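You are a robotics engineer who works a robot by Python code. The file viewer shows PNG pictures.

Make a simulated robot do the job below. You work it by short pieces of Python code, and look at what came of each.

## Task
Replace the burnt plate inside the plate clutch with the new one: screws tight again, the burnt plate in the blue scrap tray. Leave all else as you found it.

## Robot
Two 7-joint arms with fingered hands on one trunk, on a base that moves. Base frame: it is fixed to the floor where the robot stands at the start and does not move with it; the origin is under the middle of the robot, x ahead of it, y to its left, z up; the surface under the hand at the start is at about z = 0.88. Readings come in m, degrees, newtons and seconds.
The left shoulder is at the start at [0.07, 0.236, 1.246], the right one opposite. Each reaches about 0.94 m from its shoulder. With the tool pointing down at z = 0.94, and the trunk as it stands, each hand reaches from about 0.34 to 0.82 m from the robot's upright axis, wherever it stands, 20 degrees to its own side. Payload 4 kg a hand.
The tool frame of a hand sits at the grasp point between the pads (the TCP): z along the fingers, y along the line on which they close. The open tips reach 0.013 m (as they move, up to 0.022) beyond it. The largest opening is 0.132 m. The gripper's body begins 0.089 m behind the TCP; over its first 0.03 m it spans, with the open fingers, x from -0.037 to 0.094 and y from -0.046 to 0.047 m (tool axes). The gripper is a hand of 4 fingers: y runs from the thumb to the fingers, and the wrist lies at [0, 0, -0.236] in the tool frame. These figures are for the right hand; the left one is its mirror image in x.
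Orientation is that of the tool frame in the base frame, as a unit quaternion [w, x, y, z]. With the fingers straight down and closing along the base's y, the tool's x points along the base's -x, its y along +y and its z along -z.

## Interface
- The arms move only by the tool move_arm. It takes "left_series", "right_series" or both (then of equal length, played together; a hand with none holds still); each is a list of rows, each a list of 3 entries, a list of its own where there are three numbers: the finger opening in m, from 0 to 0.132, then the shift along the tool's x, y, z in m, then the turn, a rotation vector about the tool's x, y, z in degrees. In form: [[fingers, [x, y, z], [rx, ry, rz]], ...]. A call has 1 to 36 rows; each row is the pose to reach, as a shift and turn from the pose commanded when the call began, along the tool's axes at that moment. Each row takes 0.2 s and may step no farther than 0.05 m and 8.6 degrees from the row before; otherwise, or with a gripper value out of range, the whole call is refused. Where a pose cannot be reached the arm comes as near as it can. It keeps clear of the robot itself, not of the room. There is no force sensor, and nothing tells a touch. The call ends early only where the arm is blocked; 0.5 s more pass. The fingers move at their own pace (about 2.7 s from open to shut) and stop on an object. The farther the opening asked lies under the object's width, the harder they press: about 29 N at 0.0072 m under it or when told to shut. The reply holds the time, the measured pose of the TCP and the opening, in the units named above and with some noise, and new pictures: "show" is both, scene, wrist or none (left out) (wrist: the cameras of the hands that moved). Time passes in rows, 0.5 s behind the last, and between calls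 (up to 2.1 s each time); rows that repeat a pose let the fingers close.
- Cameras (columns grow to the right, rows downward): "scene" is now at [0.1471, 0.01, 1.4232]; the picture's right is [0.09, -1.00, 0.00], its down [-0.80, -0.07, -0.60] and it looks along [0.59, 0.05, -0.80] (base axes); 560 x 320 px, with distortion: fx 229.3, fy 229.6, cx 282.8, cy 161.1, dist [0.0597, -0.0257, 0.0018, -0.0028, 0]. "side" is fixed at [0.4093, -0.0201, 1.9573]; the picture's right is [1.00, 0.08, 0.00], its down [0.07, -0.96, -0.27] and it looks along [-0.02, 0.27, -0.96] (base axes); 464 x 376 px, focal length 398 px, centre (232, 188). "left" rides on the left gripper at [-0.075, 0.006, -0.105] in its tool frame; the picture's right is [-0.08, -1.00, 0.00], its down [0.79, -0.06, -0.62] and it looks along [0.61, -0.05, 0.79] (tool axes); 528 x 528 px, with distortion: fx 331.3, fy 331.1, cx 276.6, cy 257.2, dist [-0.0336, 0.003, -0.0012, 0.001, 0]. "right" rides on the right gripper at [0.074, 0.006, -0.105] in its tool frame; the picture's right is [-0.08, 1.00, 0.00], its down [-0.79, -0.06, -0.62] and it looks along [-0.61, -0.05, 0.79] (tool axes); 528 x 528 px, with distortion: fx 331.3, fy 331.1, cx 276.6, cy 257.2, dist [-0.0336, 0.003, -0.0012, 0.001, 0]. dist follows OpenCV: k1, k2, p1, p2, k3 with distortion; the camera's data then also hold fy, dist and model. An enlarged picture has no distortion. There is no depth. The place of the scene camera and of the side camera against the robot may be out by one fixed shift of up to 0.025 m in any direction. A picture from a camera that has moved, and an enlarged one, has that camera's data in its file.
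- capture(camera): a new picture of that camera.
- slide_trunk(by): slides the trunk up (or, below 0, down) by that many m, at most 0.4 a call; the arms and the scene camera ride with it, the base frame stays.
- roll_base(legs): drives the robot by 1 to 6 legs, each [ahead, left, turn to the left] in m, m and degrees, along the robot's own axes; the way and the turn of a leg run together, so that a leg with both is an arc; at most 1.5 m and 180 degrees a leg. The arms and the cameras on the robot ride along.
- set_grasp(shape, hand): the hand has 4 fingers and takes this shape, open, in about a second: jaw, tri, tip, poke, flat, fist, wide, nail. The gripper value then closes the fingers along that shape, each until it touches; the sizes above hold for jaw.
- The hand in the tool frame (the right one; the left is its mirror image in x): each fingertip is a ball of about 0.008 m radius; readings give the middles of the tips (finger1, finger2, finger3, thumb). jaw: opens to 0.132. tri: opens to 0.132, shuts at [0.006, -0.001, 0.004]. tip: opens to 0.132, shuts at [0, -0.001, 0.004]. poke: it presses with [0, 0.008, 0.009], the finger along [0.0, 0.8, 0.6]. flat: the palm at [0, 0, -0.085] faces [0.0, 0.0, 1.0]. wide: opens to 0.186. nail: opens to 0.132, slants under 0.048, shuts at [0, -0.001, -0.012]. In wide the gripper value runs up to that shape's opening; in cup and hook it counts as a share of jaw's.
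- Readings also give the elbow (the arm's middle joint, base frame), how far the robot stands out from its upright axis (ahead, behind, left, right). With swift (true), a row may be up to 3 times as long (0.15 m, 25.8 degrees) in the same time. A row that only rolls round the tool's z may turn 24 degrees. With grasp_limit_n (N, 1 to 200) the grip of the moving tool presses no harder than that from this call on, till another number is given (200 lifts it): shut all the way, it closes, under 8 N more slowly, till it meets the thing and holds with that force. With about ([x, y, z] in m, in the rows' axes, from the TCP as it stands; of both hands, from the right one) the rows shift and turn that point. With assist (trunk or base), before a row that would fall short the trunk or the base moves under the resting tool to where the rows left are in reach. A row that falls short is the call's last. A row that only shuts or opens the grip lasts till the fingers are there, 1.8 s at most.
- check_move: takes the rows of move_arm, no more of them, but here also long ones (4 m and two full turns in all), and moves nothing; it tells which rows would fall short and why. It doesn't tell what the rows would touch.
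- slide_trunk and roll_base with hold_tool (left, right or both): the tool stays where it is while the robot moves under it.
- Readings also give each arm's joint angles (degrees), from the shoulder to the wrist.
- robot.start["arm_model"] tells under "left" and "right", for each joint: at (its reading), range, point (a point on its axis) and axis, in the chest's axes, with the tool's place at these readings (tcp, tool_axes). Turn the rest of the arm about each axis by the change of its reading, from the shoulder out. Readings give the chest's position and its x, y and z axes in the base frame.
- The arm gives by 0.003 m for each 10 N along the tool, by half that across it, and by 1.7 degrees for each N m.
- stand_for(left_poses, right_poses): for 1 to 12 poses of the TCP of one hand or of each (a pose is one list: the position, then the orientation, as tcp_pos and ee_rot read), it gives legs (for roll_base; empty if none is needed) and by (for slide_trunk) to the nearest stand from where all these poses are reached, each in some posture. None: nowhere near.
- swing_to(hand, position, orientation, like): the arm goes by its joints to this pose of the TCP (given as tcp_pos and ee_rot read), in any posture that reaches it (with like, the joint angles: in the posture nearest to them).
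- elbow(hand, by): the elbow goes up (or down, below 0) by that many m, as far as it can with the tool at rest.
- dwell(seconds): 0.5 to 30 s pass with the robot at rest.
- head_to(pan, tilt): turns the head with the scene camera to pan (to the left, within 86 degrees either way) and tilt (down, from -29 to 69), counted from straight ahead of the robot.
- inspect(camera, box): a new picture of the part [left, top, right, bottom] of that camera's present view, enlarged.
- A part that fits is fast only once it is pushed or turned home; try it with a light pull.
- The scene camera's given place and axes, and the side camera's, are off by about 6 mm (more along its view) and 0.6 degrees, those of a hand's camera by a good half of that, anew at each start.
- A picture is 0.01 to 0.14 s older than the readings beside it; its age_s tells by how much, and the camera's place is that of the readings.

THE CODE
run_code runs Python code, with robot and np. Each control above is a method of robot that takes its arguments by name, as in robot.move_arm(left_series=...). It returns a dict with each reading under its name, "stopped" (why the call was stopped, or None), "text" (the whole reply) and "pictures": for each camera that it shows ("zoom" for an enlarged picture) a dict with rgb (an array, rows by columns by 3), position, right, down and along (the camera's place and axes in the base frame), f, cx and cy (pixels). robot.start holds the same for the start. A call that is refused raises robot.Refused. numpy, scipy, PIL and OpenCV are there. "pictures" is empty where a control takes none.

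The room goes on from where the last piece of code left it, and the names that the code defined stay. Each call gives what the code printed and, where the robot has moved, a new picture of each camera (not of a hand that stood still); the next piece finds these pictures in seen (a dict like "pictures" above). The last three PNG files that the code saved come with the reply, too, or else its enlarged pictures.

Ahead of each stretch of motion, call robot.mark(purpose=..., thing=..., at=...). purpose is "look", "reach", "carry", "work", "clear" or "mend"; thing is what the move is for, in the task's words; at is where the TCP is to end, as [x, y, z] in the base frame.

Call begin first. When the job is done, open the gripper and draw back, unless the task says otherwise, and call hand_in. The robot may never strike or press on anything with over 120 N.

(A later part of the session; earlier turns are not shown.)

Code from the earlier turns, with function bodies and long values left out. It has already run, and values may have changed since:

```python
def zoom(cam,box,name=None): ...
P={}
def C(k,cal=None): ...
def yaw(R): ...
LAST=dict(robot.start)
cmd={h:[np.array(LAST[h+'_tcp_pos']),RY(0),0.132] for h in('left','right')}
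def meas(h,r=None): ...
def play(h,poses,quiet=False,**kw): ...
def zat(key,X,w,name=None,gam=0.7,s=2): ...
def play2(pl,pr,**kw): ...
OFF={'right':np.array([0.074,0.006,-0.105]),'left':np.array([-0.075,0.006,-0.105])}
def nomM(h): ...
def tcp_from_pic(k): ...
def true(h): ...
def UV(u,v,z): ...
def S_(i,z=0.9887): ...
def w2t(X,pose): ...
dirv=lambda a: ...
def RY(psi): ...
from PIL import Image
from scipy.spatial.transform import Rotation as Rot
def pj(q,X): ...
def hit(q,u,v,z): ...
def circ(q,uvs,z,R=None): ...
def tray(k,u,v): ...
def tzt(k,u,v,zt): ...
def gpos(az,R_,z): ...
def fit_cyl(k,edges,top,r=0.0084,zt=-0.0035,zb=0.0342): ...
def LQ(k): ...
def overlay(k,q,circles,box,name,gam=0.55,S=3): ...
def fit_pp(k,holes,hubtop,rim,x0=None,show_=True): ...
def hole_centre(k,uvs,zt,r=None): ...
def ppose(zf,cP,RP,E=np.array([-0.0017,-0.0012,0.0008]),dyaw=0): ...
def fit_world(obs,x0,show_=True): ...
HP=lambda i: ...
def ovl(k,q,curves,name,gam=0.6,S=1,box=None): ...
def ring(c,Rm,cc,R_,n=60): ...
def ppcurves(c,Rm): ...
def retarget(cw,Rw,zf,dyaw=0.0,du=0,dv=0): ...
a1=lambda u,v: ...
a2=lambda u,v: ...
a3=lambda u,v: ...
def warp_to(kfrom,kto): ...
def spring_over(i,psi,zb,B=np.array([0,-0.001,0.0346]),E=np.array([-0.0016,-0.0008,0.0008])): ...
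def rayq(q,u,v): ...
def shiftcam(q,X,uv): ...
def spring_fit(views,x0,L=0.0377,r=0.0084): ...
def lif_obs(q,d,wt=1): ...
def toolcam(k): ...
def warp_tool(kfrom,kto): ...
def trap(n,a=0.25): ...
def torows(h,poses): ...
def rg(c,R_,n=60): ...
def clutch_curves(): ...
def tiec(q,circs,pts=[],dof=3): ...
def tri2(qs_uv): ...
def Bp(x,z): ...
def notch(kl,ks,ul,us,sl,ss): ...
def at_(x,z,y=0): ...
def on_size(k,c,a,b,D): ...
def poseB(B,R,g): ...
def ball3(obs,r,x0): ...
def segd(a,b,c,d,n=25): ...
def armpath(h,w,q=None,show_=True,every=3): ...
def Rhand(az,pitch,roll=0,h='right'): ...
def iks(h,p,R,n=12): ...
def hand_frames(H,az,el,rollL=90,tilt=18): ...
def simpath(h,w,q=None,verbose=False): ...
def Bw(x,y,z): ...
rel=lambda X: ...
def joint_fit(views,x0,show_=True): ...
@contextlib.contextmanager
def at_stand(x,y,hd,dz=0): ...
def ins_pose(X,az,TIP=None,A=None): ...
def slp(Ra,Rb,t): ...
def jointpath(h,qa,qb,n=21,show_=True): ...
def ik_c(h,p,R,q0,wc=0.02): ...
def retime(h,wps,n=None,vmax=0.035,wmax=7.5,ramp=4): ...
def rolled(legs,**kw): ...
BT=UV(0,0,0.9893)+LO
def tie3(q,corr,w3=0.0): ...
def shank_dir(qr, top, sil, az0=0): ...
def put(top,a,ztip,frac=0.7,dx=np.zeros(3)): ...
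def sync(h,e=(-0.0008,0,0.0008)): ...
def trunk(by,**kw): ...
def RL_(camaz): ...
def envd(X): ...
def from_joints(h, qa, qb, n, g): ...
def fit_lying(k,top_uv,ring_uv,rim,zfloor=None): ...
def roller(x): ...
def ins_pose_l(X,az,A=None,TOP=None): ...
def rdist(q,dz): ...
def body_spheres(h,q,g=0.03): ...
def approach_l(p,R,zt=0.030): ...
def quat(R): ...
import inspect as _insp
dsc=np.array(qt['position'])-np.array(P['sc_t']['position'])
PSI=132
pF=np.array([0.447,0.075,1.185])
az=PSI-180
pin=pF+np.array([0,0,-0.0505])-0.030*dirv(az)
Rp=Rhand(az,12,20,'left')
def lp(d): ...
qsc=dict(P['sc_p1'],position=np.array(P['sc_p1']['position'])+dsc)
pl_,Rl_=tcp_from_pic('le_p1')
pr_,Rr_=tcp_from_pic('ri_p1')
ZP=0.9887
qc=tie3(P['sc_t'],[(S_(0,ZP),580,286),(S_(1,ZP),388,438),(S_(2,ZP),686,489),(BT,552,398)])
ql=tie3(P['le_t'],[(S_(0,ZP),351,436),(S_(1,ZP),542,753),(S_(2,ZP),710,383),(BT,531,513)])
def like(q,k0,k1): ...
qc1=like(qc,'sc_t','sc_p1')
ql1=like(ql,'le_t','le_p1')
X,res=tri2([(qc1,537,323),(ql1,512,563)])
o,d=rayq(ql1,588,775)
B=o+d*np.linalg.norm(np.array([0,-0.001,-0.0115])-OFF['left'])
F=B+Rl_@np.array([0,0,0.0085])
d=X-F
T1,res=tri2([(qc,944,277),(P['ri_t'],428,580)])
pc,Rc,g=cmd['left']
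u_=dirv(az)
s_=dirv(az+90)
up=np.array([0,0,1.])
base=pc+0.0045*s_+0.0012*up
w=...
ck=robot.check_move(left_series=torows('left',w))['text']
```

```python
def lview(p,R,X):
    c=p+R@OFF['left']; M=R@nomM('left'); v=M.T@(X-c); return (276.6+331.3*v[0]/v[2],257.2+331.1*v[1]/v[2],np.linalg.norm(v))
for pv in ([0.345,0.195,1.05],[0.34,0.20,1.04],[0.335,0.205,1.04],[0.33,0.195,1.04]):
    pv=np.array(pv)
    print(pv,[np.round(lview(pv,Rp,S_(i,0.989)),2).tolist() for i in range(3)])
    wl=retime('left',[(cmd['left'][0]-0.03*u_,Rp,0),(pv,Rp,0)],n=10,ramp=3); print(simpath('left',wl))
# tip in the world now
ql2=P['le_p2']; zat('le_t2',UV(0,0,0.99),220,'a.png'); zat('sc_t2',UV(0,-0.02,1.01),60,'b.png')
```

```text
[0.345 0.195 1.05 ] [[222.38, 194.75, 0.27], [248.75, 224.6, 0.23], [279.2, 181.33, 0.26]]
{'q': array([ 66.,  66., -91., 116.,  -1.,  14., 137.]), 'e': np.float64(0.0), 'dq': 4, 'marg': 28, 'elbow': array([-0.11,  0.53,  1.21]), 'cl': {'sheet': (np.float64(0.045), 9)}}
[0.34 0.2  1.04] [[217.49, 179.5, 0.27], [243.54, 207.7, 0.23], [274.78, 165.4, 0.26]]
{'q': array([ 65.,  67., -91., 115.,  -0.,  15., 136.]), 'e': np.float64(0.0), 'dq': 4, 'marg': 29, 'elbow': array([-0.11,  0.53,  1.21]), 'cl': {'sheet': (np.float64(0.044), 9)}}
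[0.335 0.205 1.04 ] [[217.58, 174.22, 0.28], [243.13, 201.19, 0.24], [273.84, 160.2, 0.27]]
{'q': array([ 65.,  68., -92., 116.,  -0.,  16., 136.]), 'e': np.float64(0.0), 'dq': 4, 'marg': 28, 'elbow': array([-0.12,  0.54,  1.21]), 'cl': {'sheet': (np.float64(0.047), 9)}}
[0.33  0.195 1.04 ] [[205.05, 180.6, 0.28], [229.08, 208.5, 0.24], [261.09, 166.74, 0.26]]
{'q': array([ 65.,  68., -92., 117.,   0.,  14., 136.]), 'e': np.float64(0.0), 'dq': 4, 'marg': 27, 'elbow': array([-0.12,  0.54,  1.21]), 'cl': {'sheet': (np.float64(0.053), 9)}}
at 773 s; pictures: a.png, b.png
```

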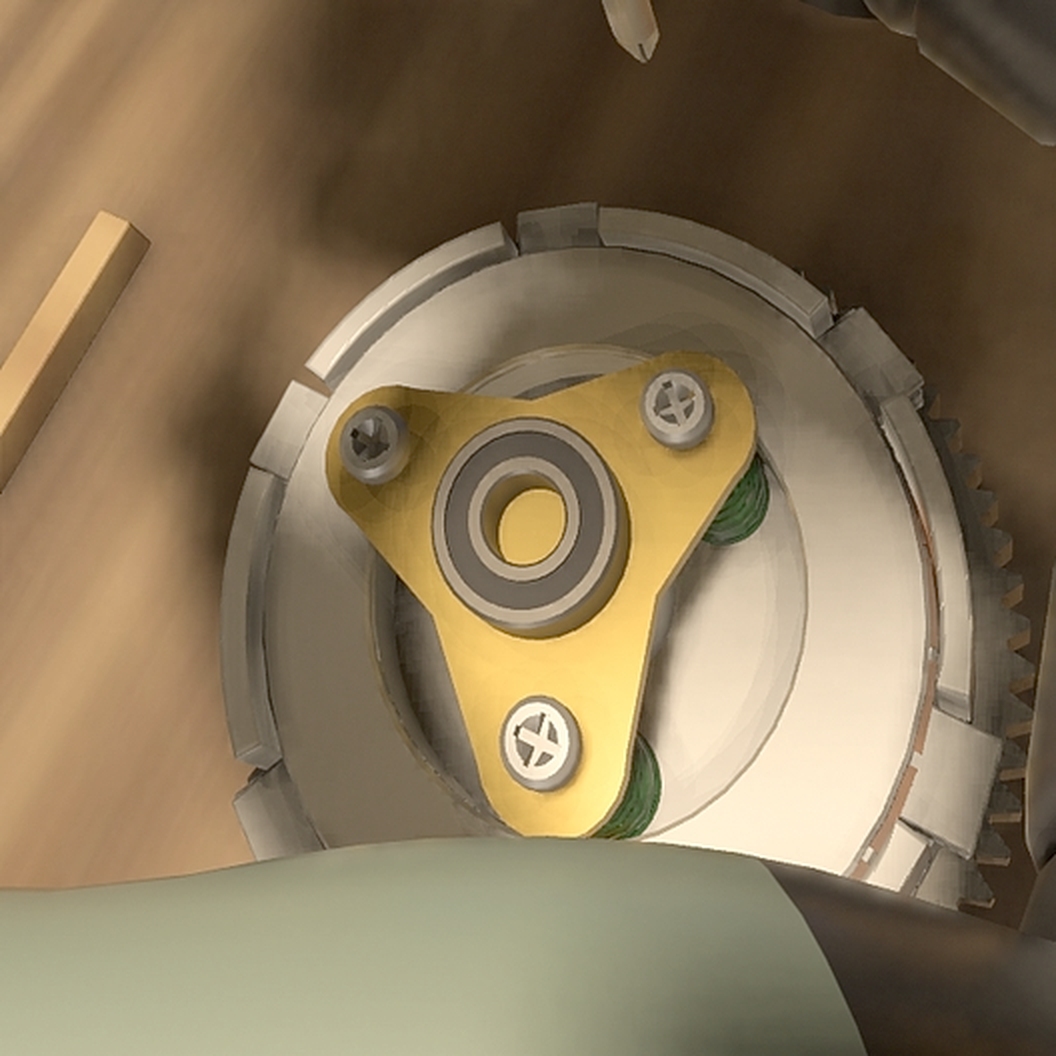

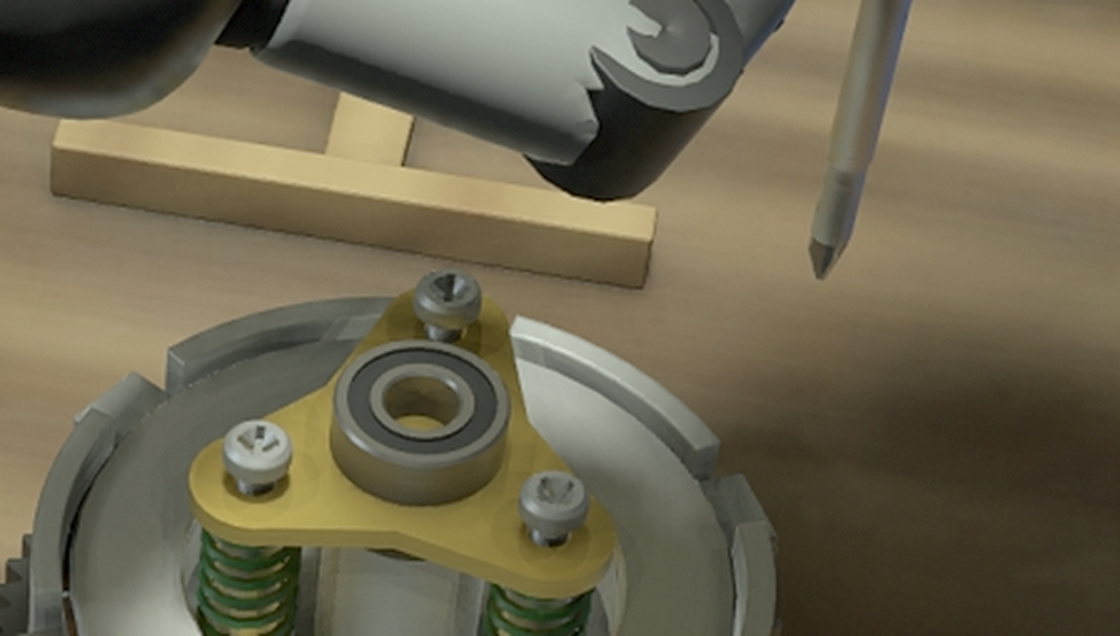

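```python
qc=tie3(P['sc_t2'],[(S_(0,ZP),448,288),(S_(1,ZP),258,439),(S_(2,ZP),554,491),(BT,422,399)])
ql=tie3(P['le_t2'],[(S_(0,ZP),369,440),(S_(1,ZP),538,741),(S_(2,ZP),675,403),(BT,526,518)])
T1,res=tri2([(qc,821,279),(ql,646,62)]); print(T1,res)
pr_,Rr_=true('right'); print('tip in tool',Rr_.T@(T1-pr_)*1000,'tip-cmd',(T1-cmd['right'][0])*1000)
# axis of the shaft from the two views
def plane(q,a,b):
    o,d1=rayq(q,*a); o,d2=rayq(q,*b); n=np.cross(d1,d2); return n/np.linalg.norm(n)
n1=plane(like(qc,'sc_t2','sc_p2'),(565,408),(514,630)); n2=plane(like(ql,'le_t2','le_p2'),(587,683),(631,826))
n1b=plane(qc,(886,0),(821,279))
for n in (n1,n1b):
    ax=np.cross(n,n2); ax*=-np.sign(ax[2])/np.linalg.norm(ax); print('axis',ax)
pV=np.array([0.342,0.203,1.035])
pH=cmd['right'][0]+(S_(2,ZP+0.006)-T1)
wl=retime('left',[(cmd['left'][0]-0.035*u_,Rp,0),(pV,Rp,0)],n=11,ramp=3)
wr=[tuple(cmd['right'])]*3+retime('right',[(pH+[0.002,-0.004,0.016],RY(PSI),0),(pH,RY(PSI),0)],n=8,ramp=3)
print(simpath('left',wl),[np.round(lview(pV,Rp,S_(i,0.989)),2).tolist() for i in range(3)])
print([round(float(np.linalg.norm((a[0]-b[0])[:2])),3) for a,b in zip(wl,wr)])
ck=robot.check_move(left_series=torows('left',wl),right_series=torows('right',wr))['text'];print(ck)
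```

```text
tie3 mm [-14.09   2.84 -15.95] [-0.3 -0.2 -0.4 -0.3  0.7 -1.9  0.1  2.3 -0. ]
tie3 mm [-0.01  3.24  5.29] [ 1.7 -0.6 -1.6  0.8  0.8  0.7 -0.7 -1.   0. ]
[0.4486 0.0804 1.0287] [array([-2.3,  1. ]), array([-0.3, -2.5])]
tip in tool [ -0.7363  -6.9661 158.172 ] tip-cmd [   1.5886    5.3568 -156.3198]
axis [ 0.0391  0.0081 -0.9992]
axis [ 0.0364  0.0103 -0.9993]
{'q': array([ 65.,  67., -92., 114.,   0.,  16., 136.]), 'e': np.float64(0.0), 'dq': 4, 'marg': 30, 'elbow': array([-0.11,  0.53,  1.21]), 'cl': {'sheet': (np.float64(0.039), 10)}} [[219.23, 172.56, 0.27], [245.94, 200.3, 0.23], [277.44, 158.01, 0.26]]
[0.026, 0.038, 0.06, 0.082, 0.098, 0.107, 0.114, 0.12, 0.127, 0.131, 0.132]
every row is in reach
left fingertips at the last pose, as now bent (base frame): [[0.402, 0.242, 1.086], [0.338, 0.21, 1.039], [0.408, 0.259, 1.043], [0.327, 0.204, 1.035]]
right fingertips at the last pose, as now bent (base frame): [[0.428, 0.076, 1.147], [0.41, 0.091, 1.147], [0.396, 0.109, 1.147], [0.449, 0.126, 1.149]]
at 773 s; pictures: scene, side
```

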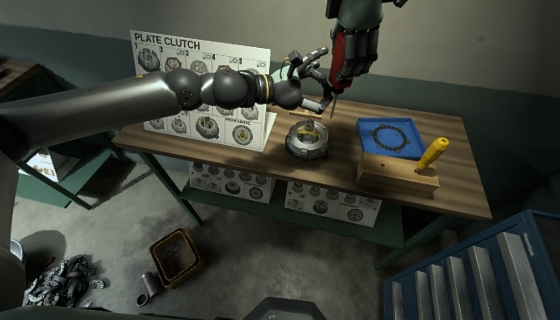

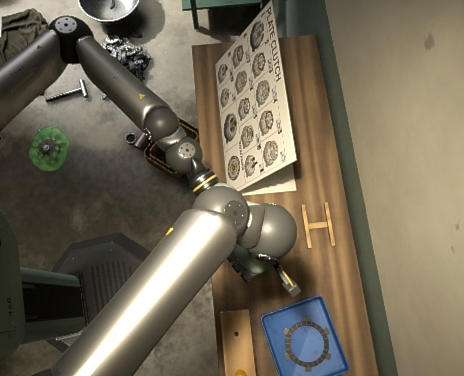

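```python
ax=np.array([0.031,0.013,-1.]); ax/=np.linalg.norm(ax)
D=Rot.from_rotvec(np.cross(ax,[0,0,-1.])).as_matrix(); RD=D@RY(PSI)
tipoff=D@(T1-cmd['right'][0]); pH=S_(2,ZP+0.006)-tipoff
wr=[tuple(cmd['right'])]*3+retime('right',[(pH+[0.002,-0.004,0.016],RD,0),(pH,RD,0)],n=8,ramp=3)
ck=robot.check_move(left_series=torows('left',wl),right_series=torows('right',wr))['text'];print(ck)
def look(tag,i,wl_=110,ws=50):
    zat('sc_'+tag,UV(0,0,1.0),ws,'a.png'); zat('le_'+tag,UV(0,0,0.998),wl_,'b.png',0.6)
if ck.startswith('every row'):
    robot.mark(purpose='carry',thing='red screwdriver to the first screw',at=[float(v) for v in pH])
    r=play2(wl,wr)
    look('t1',2,120)
```

```text
every row is in reach
left fingertips at the last pose, as now bent (base frame): [[0.402, 0.242, 1.086], [0.338, 0.21, 1.039], [0.408, 0.259, 1.043], [0.327, 0.204, 1.035]]
right fingertips at the last pose, as now bent (base frame): [[0.432, 0.078, 1.148], [0.415, 0.093, 1.148], [0.401, 0.111, 1.148], [0.454, 0.128, 1.148]]
left t 776.4 pos [0.3398 0.201  1.0363] yaw -53.1 err mm [-2.2 -2.   1.3] rot err [-0.    0.28 -0.7 ] gap 0.0004 stopped None
   tips [[-0.0227, 0.0868, -0.0005], [0.0006, 0.0057, -0.01], [0.0229, 0.0871, -0.0007], [-0.0004, -0.0074, -0.0129]] j [64.6, 67.2, -90.7, 115.9, -0.9, 15.2, 136.1] chest [-0.1492, -0.0455, 1.2747]
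right t 776.4 pos [0.4325 0.1086 1.1534] yaw 132.2 err mm [-2.1993  1.4191  2.3496] rot err [-0.26  0.18  0.21] gap 0.0354 stopped None
   tips [[0.023, 0.0209, 0.0048], [-0.0001, 0.0246, 0.0049], [-0.024, 0.0213, 0.0053], [-0.0011, -0.0289, 0.0027]] j [131.5, -3.8, -134.9, 67.9, -63.6, 57.1, -46.8] chest [-0.1492, -0.0455, 1.2747]
at 776 s; pictures: scene, right, left, side, a.png, b.png
```

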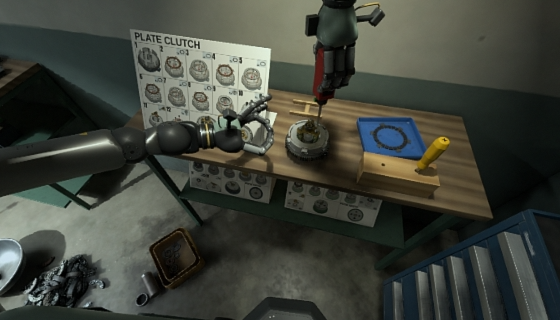

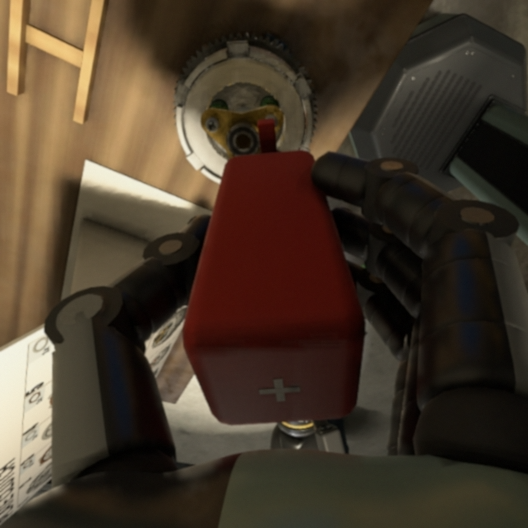

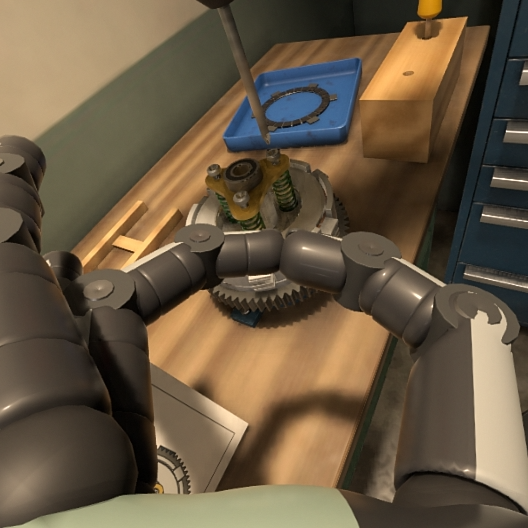

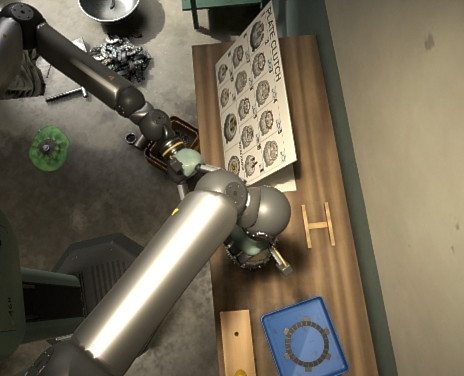

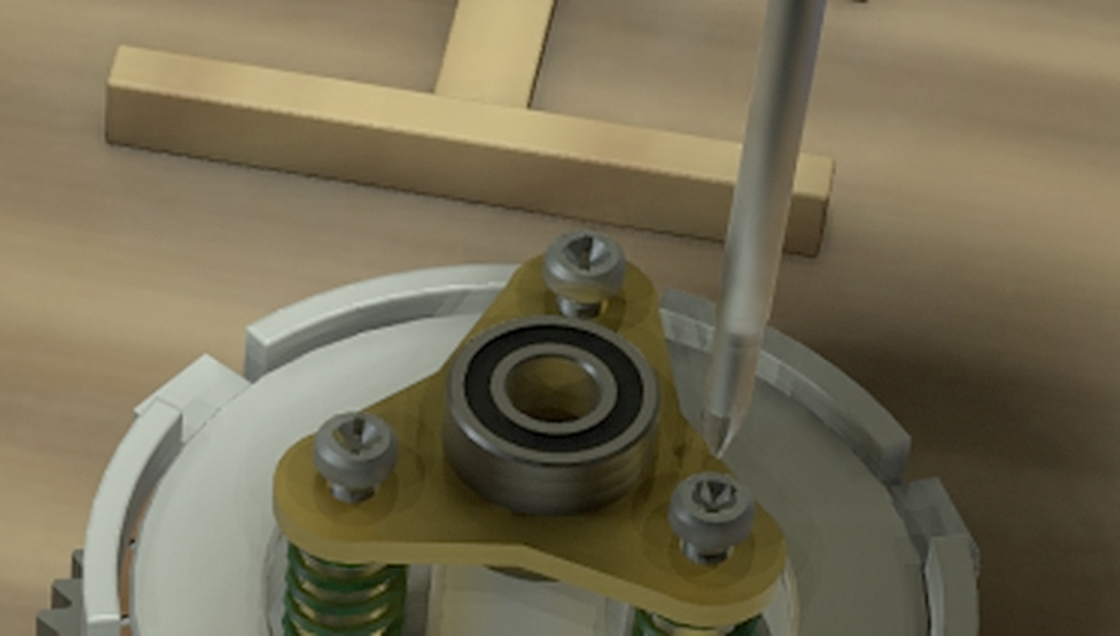

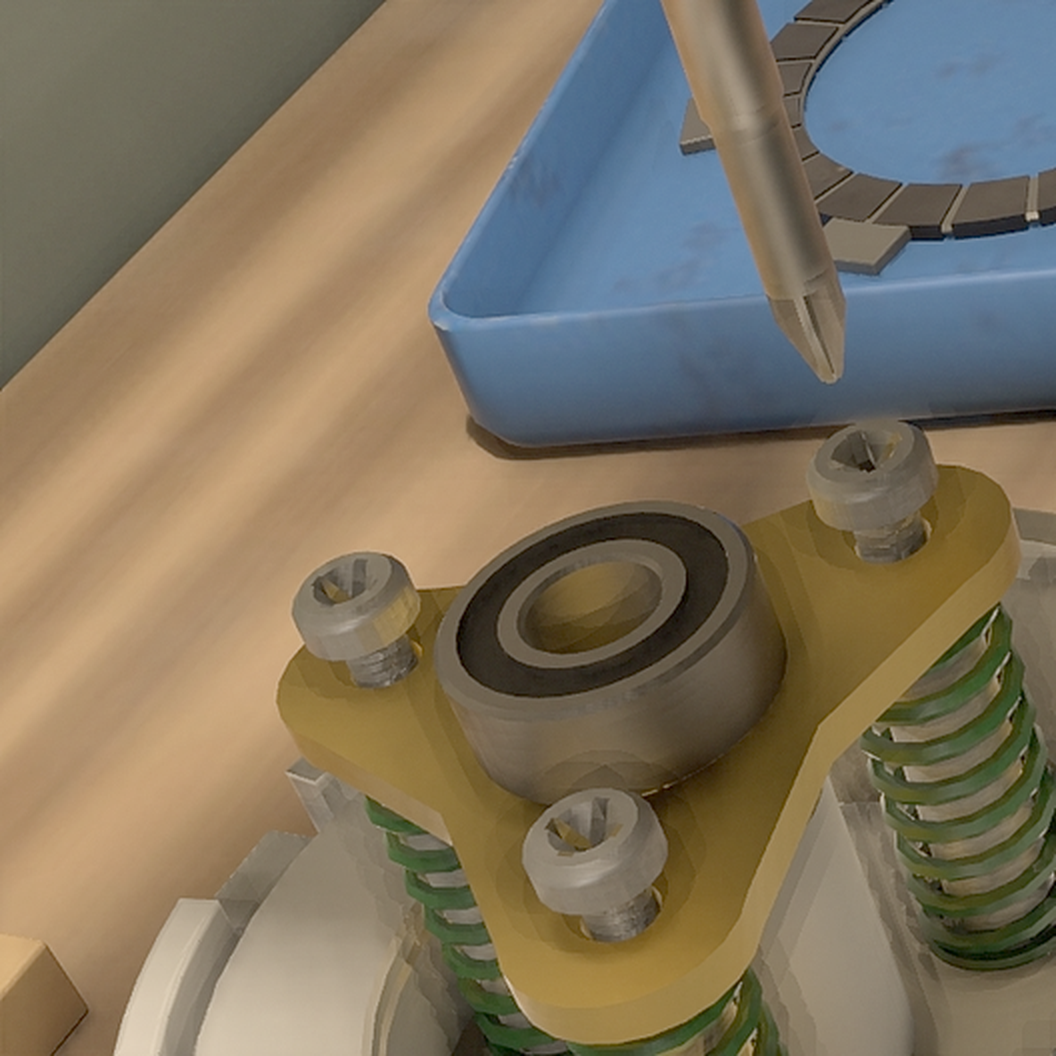

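```python
def offs(tag,sc,le,i,zs=(ZP,ZP,ZP)):
    qc=tie3(P['sc_'+tag],[(S_(k,zs[k]),*sc[k]) for k in range(3) if sc.get(k)]+[(BT,*sc['b'])])
    ql=tie3(P['le_'+tag],[(S_(k,zs[k]),*le[k]) for k in range(3) if le.get(k)]+[(BT,*le['b'])])
    Tt,r1=tri2([(qc,*sc['t']),(ql,*le['t'])]); Hd,r2=tri2([(qc,*sc[i]),(ql,*le[i])])
    print('tip',Tt,r1,'head',Hd,r2,'tip-head mm',((Tt-Hd)*1000).round(2))
    if 's' in sc:
        ax=np.cross(plane(qc,sc['s'],sc['t']),plane(ql,le['s'],le['t'])); ax*=-np.sign(ax[2])/np.linalg.norm(ax); print('axis',ax)
    return Tt,Hd
Tt,Hd=offs('t1',{0:(585,254),1:(356,436),2:(713,494),'b':(553,386),'t':(718,457),'s':(796,0)},{0:(349,581),1:(587,823),2:(866,451),'b':(593,603),'t':(830,382),'s':(708,0)},2)
```

```text
tie3 mm [-14.11   2.91 -17.06] [-0.7 -1.   0.2 -2.3 -0.1  0.3  0.6  3.  -0. ]
tie3 mm [-2.95  4.58  5.2 ] [-0.7  1.1 -2.2 -0.6 -0.5 -0.7  3.5  0.4  0. ]
tip [0.4324 0.1108 0.995 ] [array([ 0.9, -3.5]), array([3.7, 3.3])] head [0.4315 0.1105 0.9886] [array([0.3, 0.2]), array([-0.9, -0.4])] tip-head mm [0.9  0.35 6.38]
axis [-0.0035  0.0008 -1.    ]
at 776 s; pictures: none, as the robot has not moved
```

```python
p0=cmd['right'][0]-(Tt-Hd)
w=[(p0+[0,0,z],RD,0) for z in (0.004,0.001,-0.0012,-0.0025)]
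robot.mark(purpose='work',thing='first screw',at=[float(v) for v in w[-1][0]])
r=play('right',w)
look('t2',2,120)
```

```text
right t 777.5 pos [0.4322 0.1081 1.1437] yaw 132.2 err mm [-1.6015  1.2678  1.5341] rot err [-0.26  0.18  0.21] gap 0.0354 stopped None
   tips [[0.023, 0.0209, 0.0048], [-0.0001, 0.0246, 0.0049], [-0.024, 0.0213, 0.0053], [-0.0011, -0.0289, 0.0027]] j [130.8, -3.0, -133.9, 69.3, -63.3, 55.3, -45.7] chest [-0.1492, -0.0455, 1.2747]
at 777 s; pictures: scene, right, side, a.png, b.png
```

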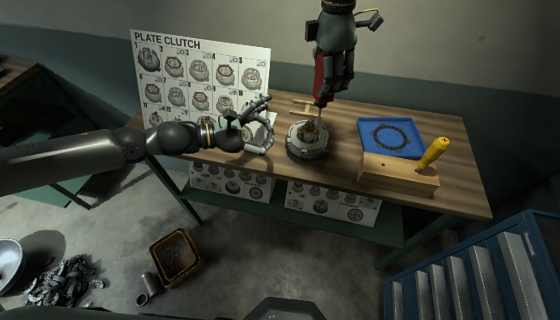

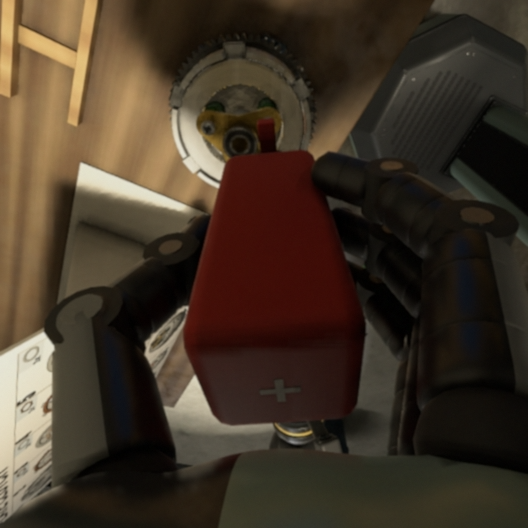

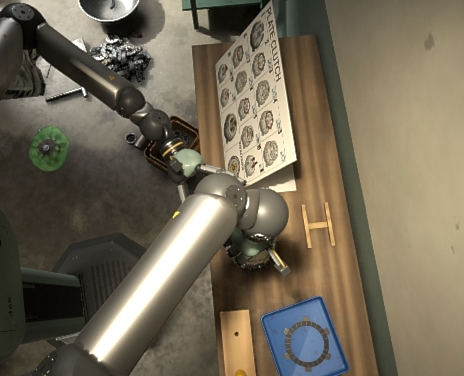

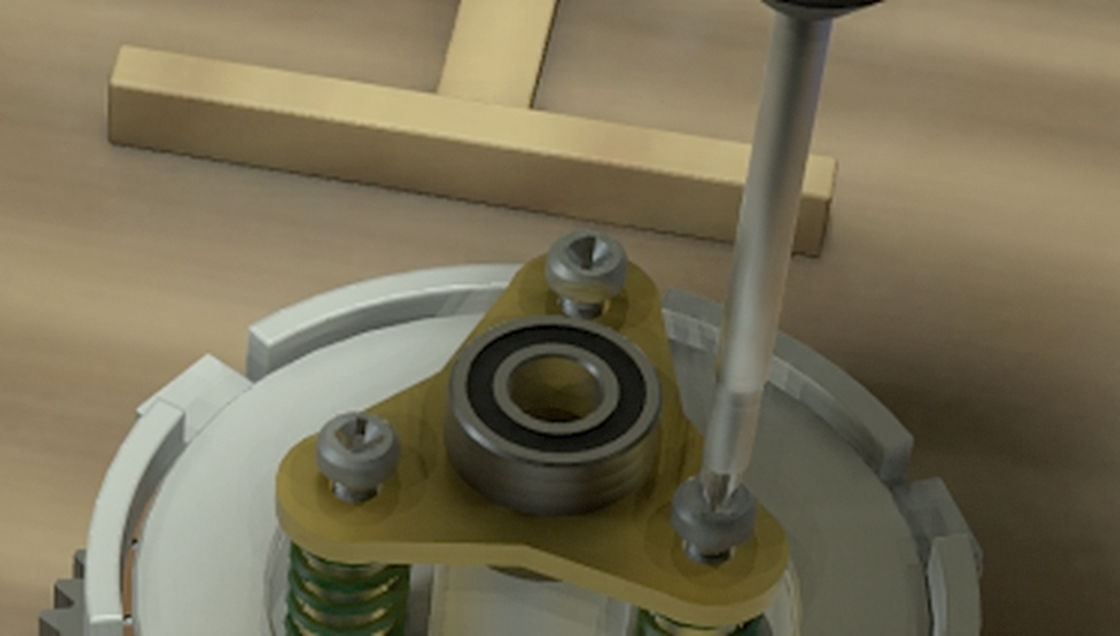

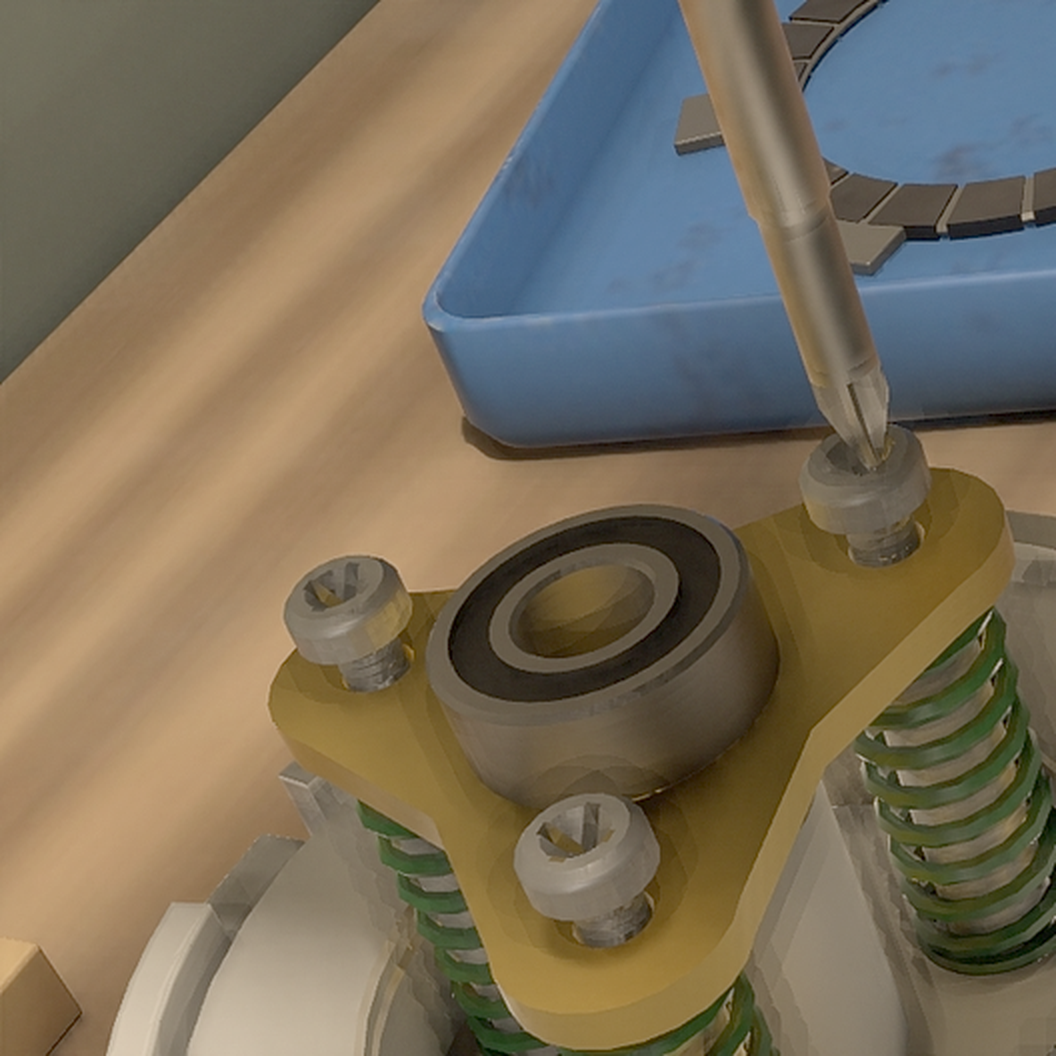

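```python
def strip(keys,name,cols=3,gam=0.6):
    ims=[Image.fromarray((255*(P[k]['rgb']/255.)**gam).astype(np.uint8)).resize((400,400),Image.BICUBIC) for k in keys]
    W_=Image.new('RGB',(400*cols,400*((len(ims)+cols-1)//cols)))
    for n,im in enumerate(ims): W_.paste(im,(400*(n%cols),400*(n//cols)))
    W_.save(name)
def tighten(p0,i,tag):
    X=S_(i,0.986); keys=[]; zs=[]
    def snap():
        k=f'le_{tag}{len(keys)}'; zat(k,X,40); keys.append(k); zs.append((LAST['time_s'],round((LAST['right_tcp_pos'][2]-p0[2])*1000,1),round(yaw(meas('right')[1]),2),LAST['right_finger_gap']))
    snap()
    r=play('right',[(p0+[0,0,z/1000],RD,0) for z in (-5,-8.5,-10.8,-11.5,-12.2,-12.9,-13.6)],quiet=True); snap()
    if not r['stopped']:
        r=play('right',[(p0+[0,0,z/1000],RD,0) for z in (-14.6,-15.3)],quiet=True); snap()
    if not r['stopped']:
        r=play('right',[(p0+[0,0,z/1000],RD,0) for z in (-15.3,)],quiet=True); snap()
    r=play('right',[(p0+[0,0,z/1000],RD,0) for z in (-11,-8)],quiet=True); snap()
    print(zs); strip(keys,'c.png')
p0=p0+np.array([0,0.0004,0])
robot.mark(purpose='work',thing='first screw',at=[float(v) for v in p0+[0,0,-0.0153]])
tighten(p0,2,'ta')
look('t3',2,120)
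```

```text
[(777.5, np.float64(-1.0), np.float64(132.21), 0.0354), (779.3, np.float64(-4.4), np.float64(132.21), 0.0359), (780.9, np.float64(-7.2), np.float64(132.21), 0.0361), (782.2, np.float64(-7.7), np.float64(132.36), 0.0361), (783.8, np.float64(-7.4), np.float64(132.32), 0.0361)]
at 784 s; pictures: scene, right, side, c.png, a.png, b.png
```

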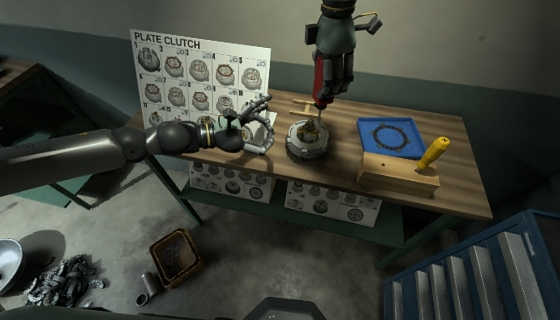

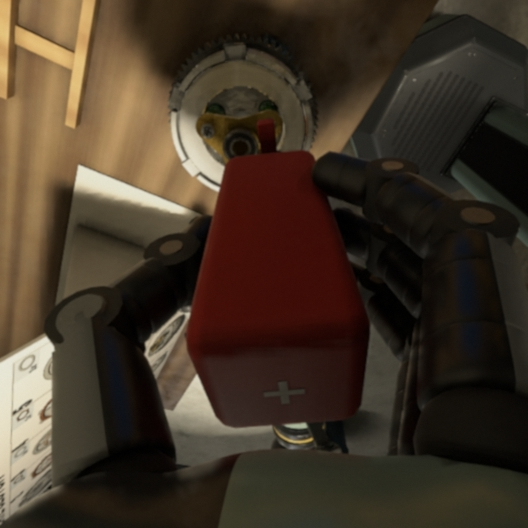

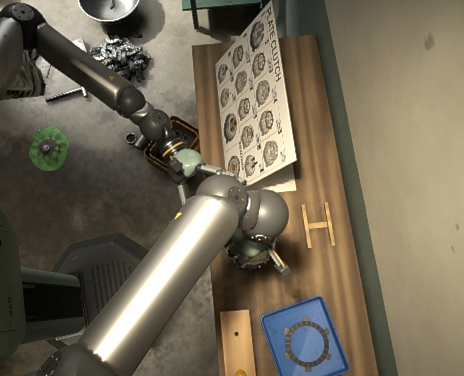

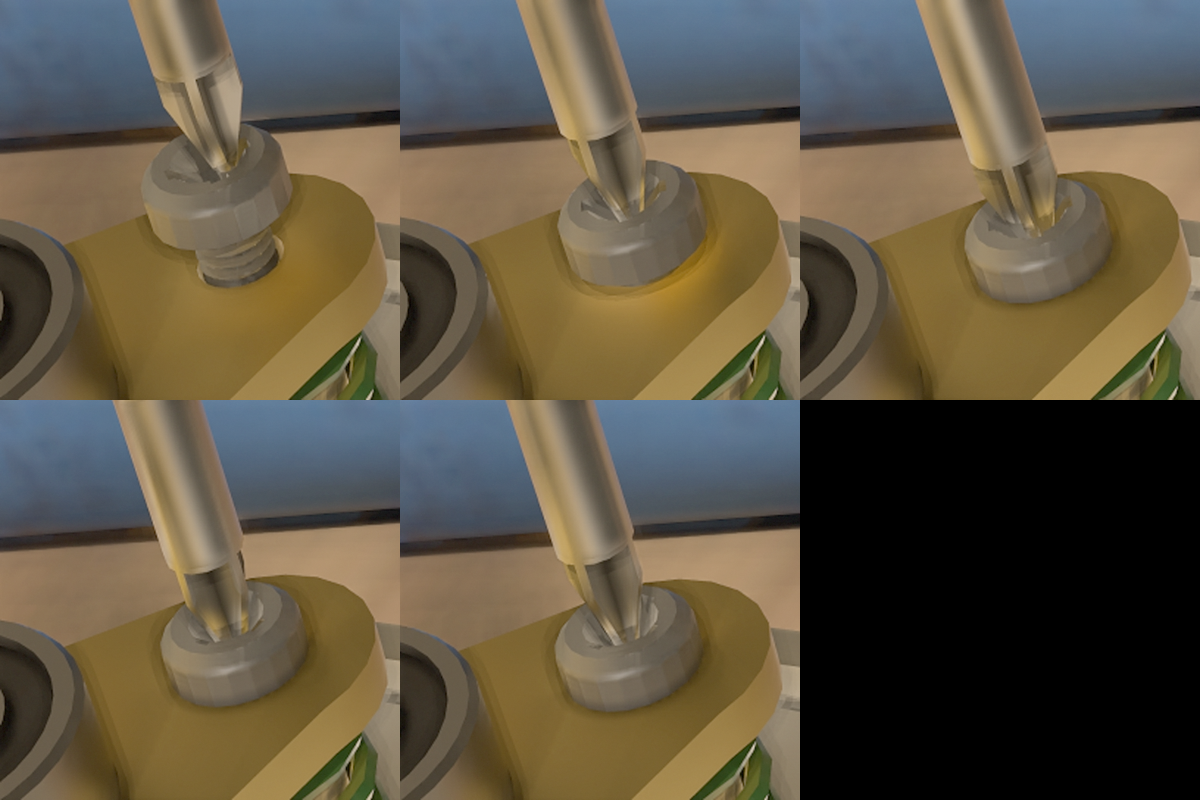

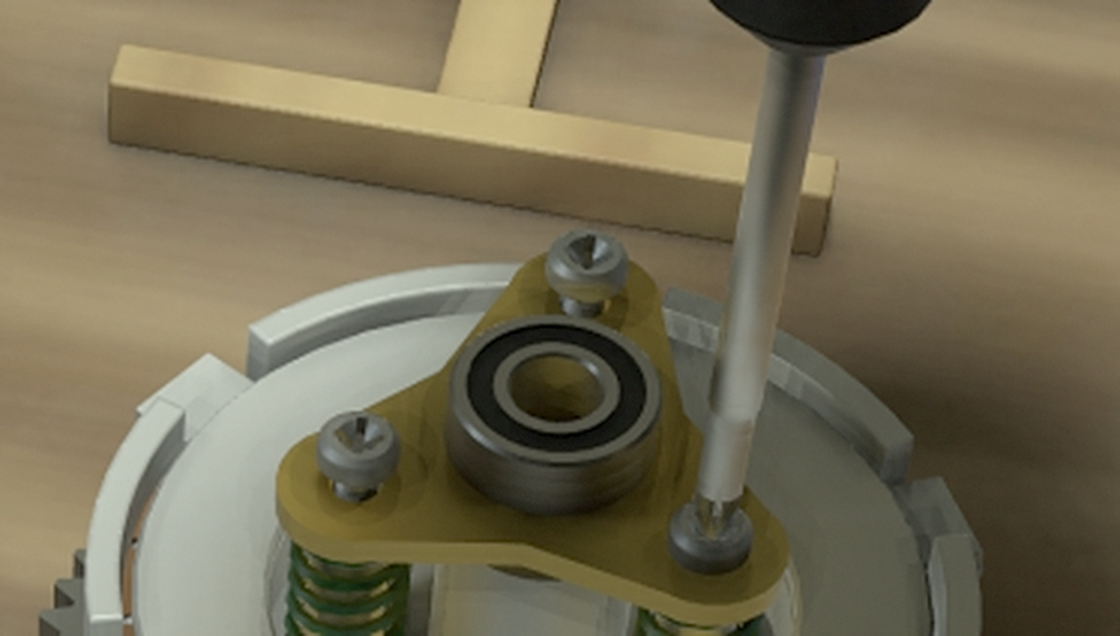

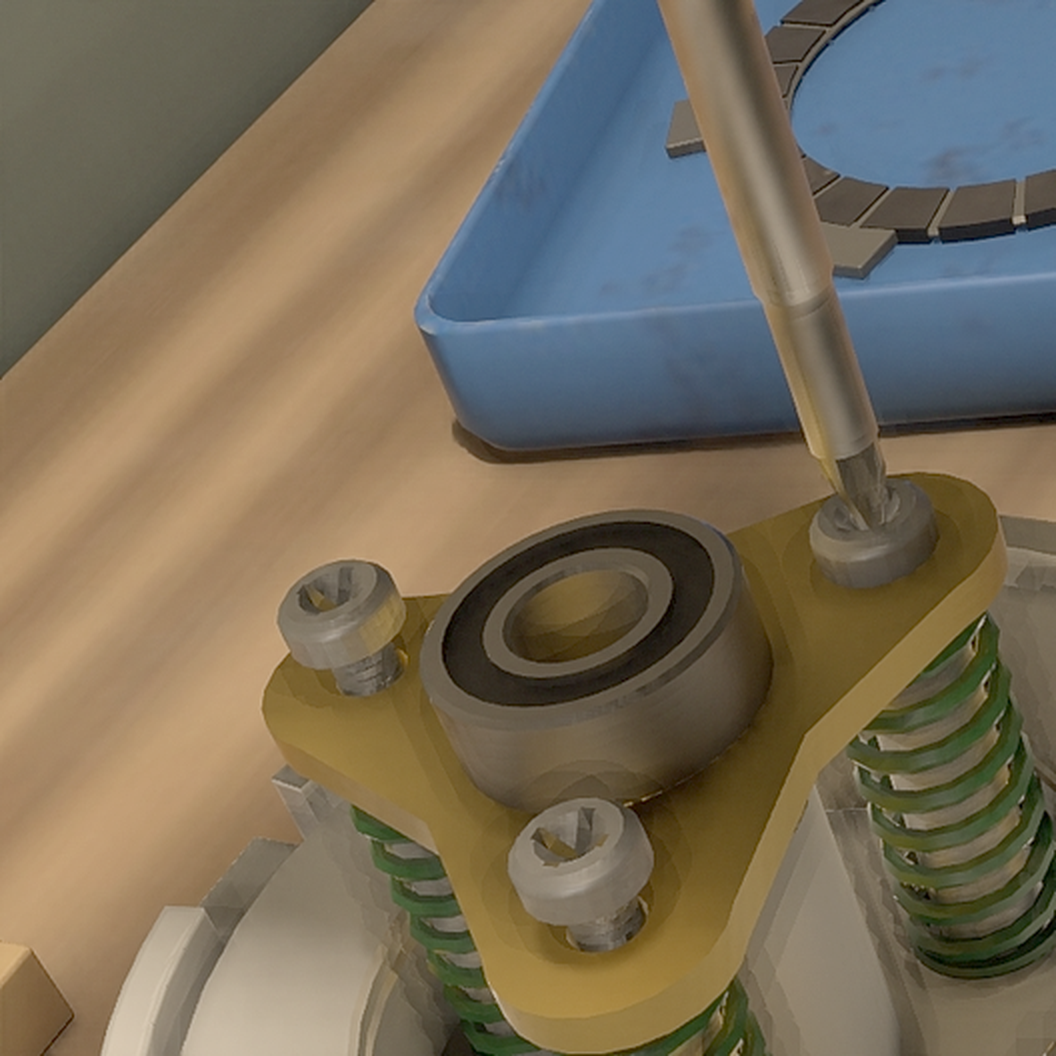

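```python
def big(keys,name,box=(170,190,400,420),gam=0.55,S=560):
    W_=Image.new('RGB',(S*len(keys),S))
    for n,k in enumerate(keys):
        a=P[k]['rgb'][box[1]:box[3],box[0]:box[2]].astype(float); lo,hi=np.percentile(a,[0.5,99.5]); a=np.clip((a-lo)/(hi-lo),0,1)**0.8
        W_.paste(Image.fromarray((a*255).astype(np.uint8)).resize((S,S),Image.BICUBIC),(S*n,0))
    W_.save(name)
big(['le_ta2','le_ta3','le_ta4'],'a.png',(195,195,425,425))
print([P[k].get('age_s') for k in ['le_ta2','le_ta3','le_ta4']])
```

```text
[0.132, 0.119, 0.11]
at 784 s; pictures: a.png
```

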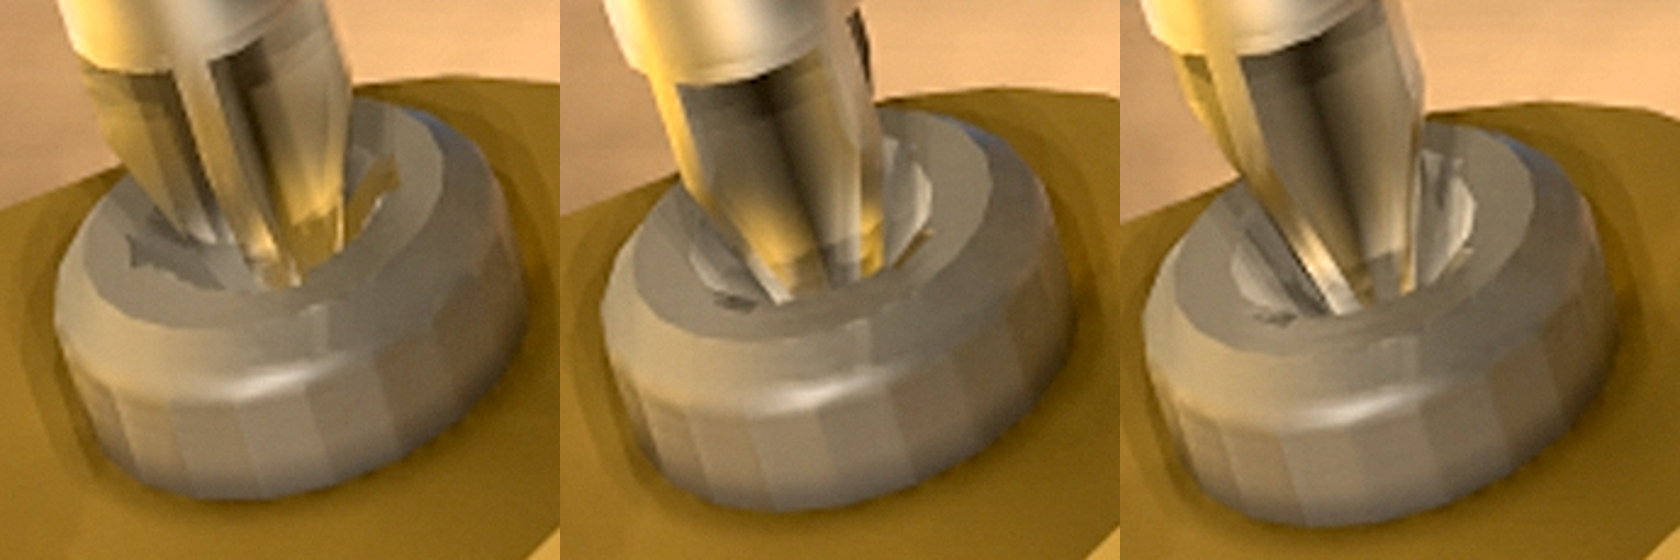

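```python
p02=p0.copy()
p1=p02+S_(1,0)-S_(2,0)
w=retime('right',[(p02+[0,0,0.003],RD,0),(p02+[0,0,0.009]+0.12*(p1-p02),RD,0),(p1+[0,0,0.009]-0.15*(p1-p02),RD,0),(p1+[0,0,0.004],RD,0)],n=9,ramp=2.5)
print([((p-p02)*1000).round(1).tolist() for p,_,_ in w])
ck=robot.check_move(right_series=torows('right',w))['text'];print(ck)
if ck.startswith('every row'):
    robot.mark(purpose='carry',thing='red screwdriver to the second screw',at=[float(v) for v in w[-1][0]])
    r=play('right',w); look('t4',1,120)
```

```text
[[0.0, 0.0, -7.0], [0.0, 0.0, -0.8], [-0.5, 3.0, 7.8], [-2.2, 12.1, 9.0], [-3.8, 21.6, 9.0], [-5.5, 31.1, 9.0], [-7.2, 40.5, 8.7], [-8.0, 45.2, 4.7], [-8.2, 45.9, 4.0]]
every row is in reach
right fingertips at the last pose, as now bent (base frame): [[0.423, 0.124, 1.145], [0.405, 0.138, 1.146], [0.392, 0.157, 1.146], [0.445, 0.174, 1.146]]
right t 786.0 pos [0.4245 0.1555 1.1502] yaw 132.2 err mm [-1.1308  2.3976  1.5341] rot err [-0.37  0.23  0.21] gap 0.0361 stopped None
   tips [[0.023, 0.0209, 0.0048], [-0.0002, 0.0248, 0.0053], [-0.0232, 0.0218, 0.0052], [-0.0011, -0.0289, 0.0027]] j [129.3, -11.5, -136.5, 59.4, -63.4, 61.5, -45.8] chest [-0.1482, -0.0469, 1.2736]
at 786 s; pictures: scene, right, side, a.png, b.png
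```

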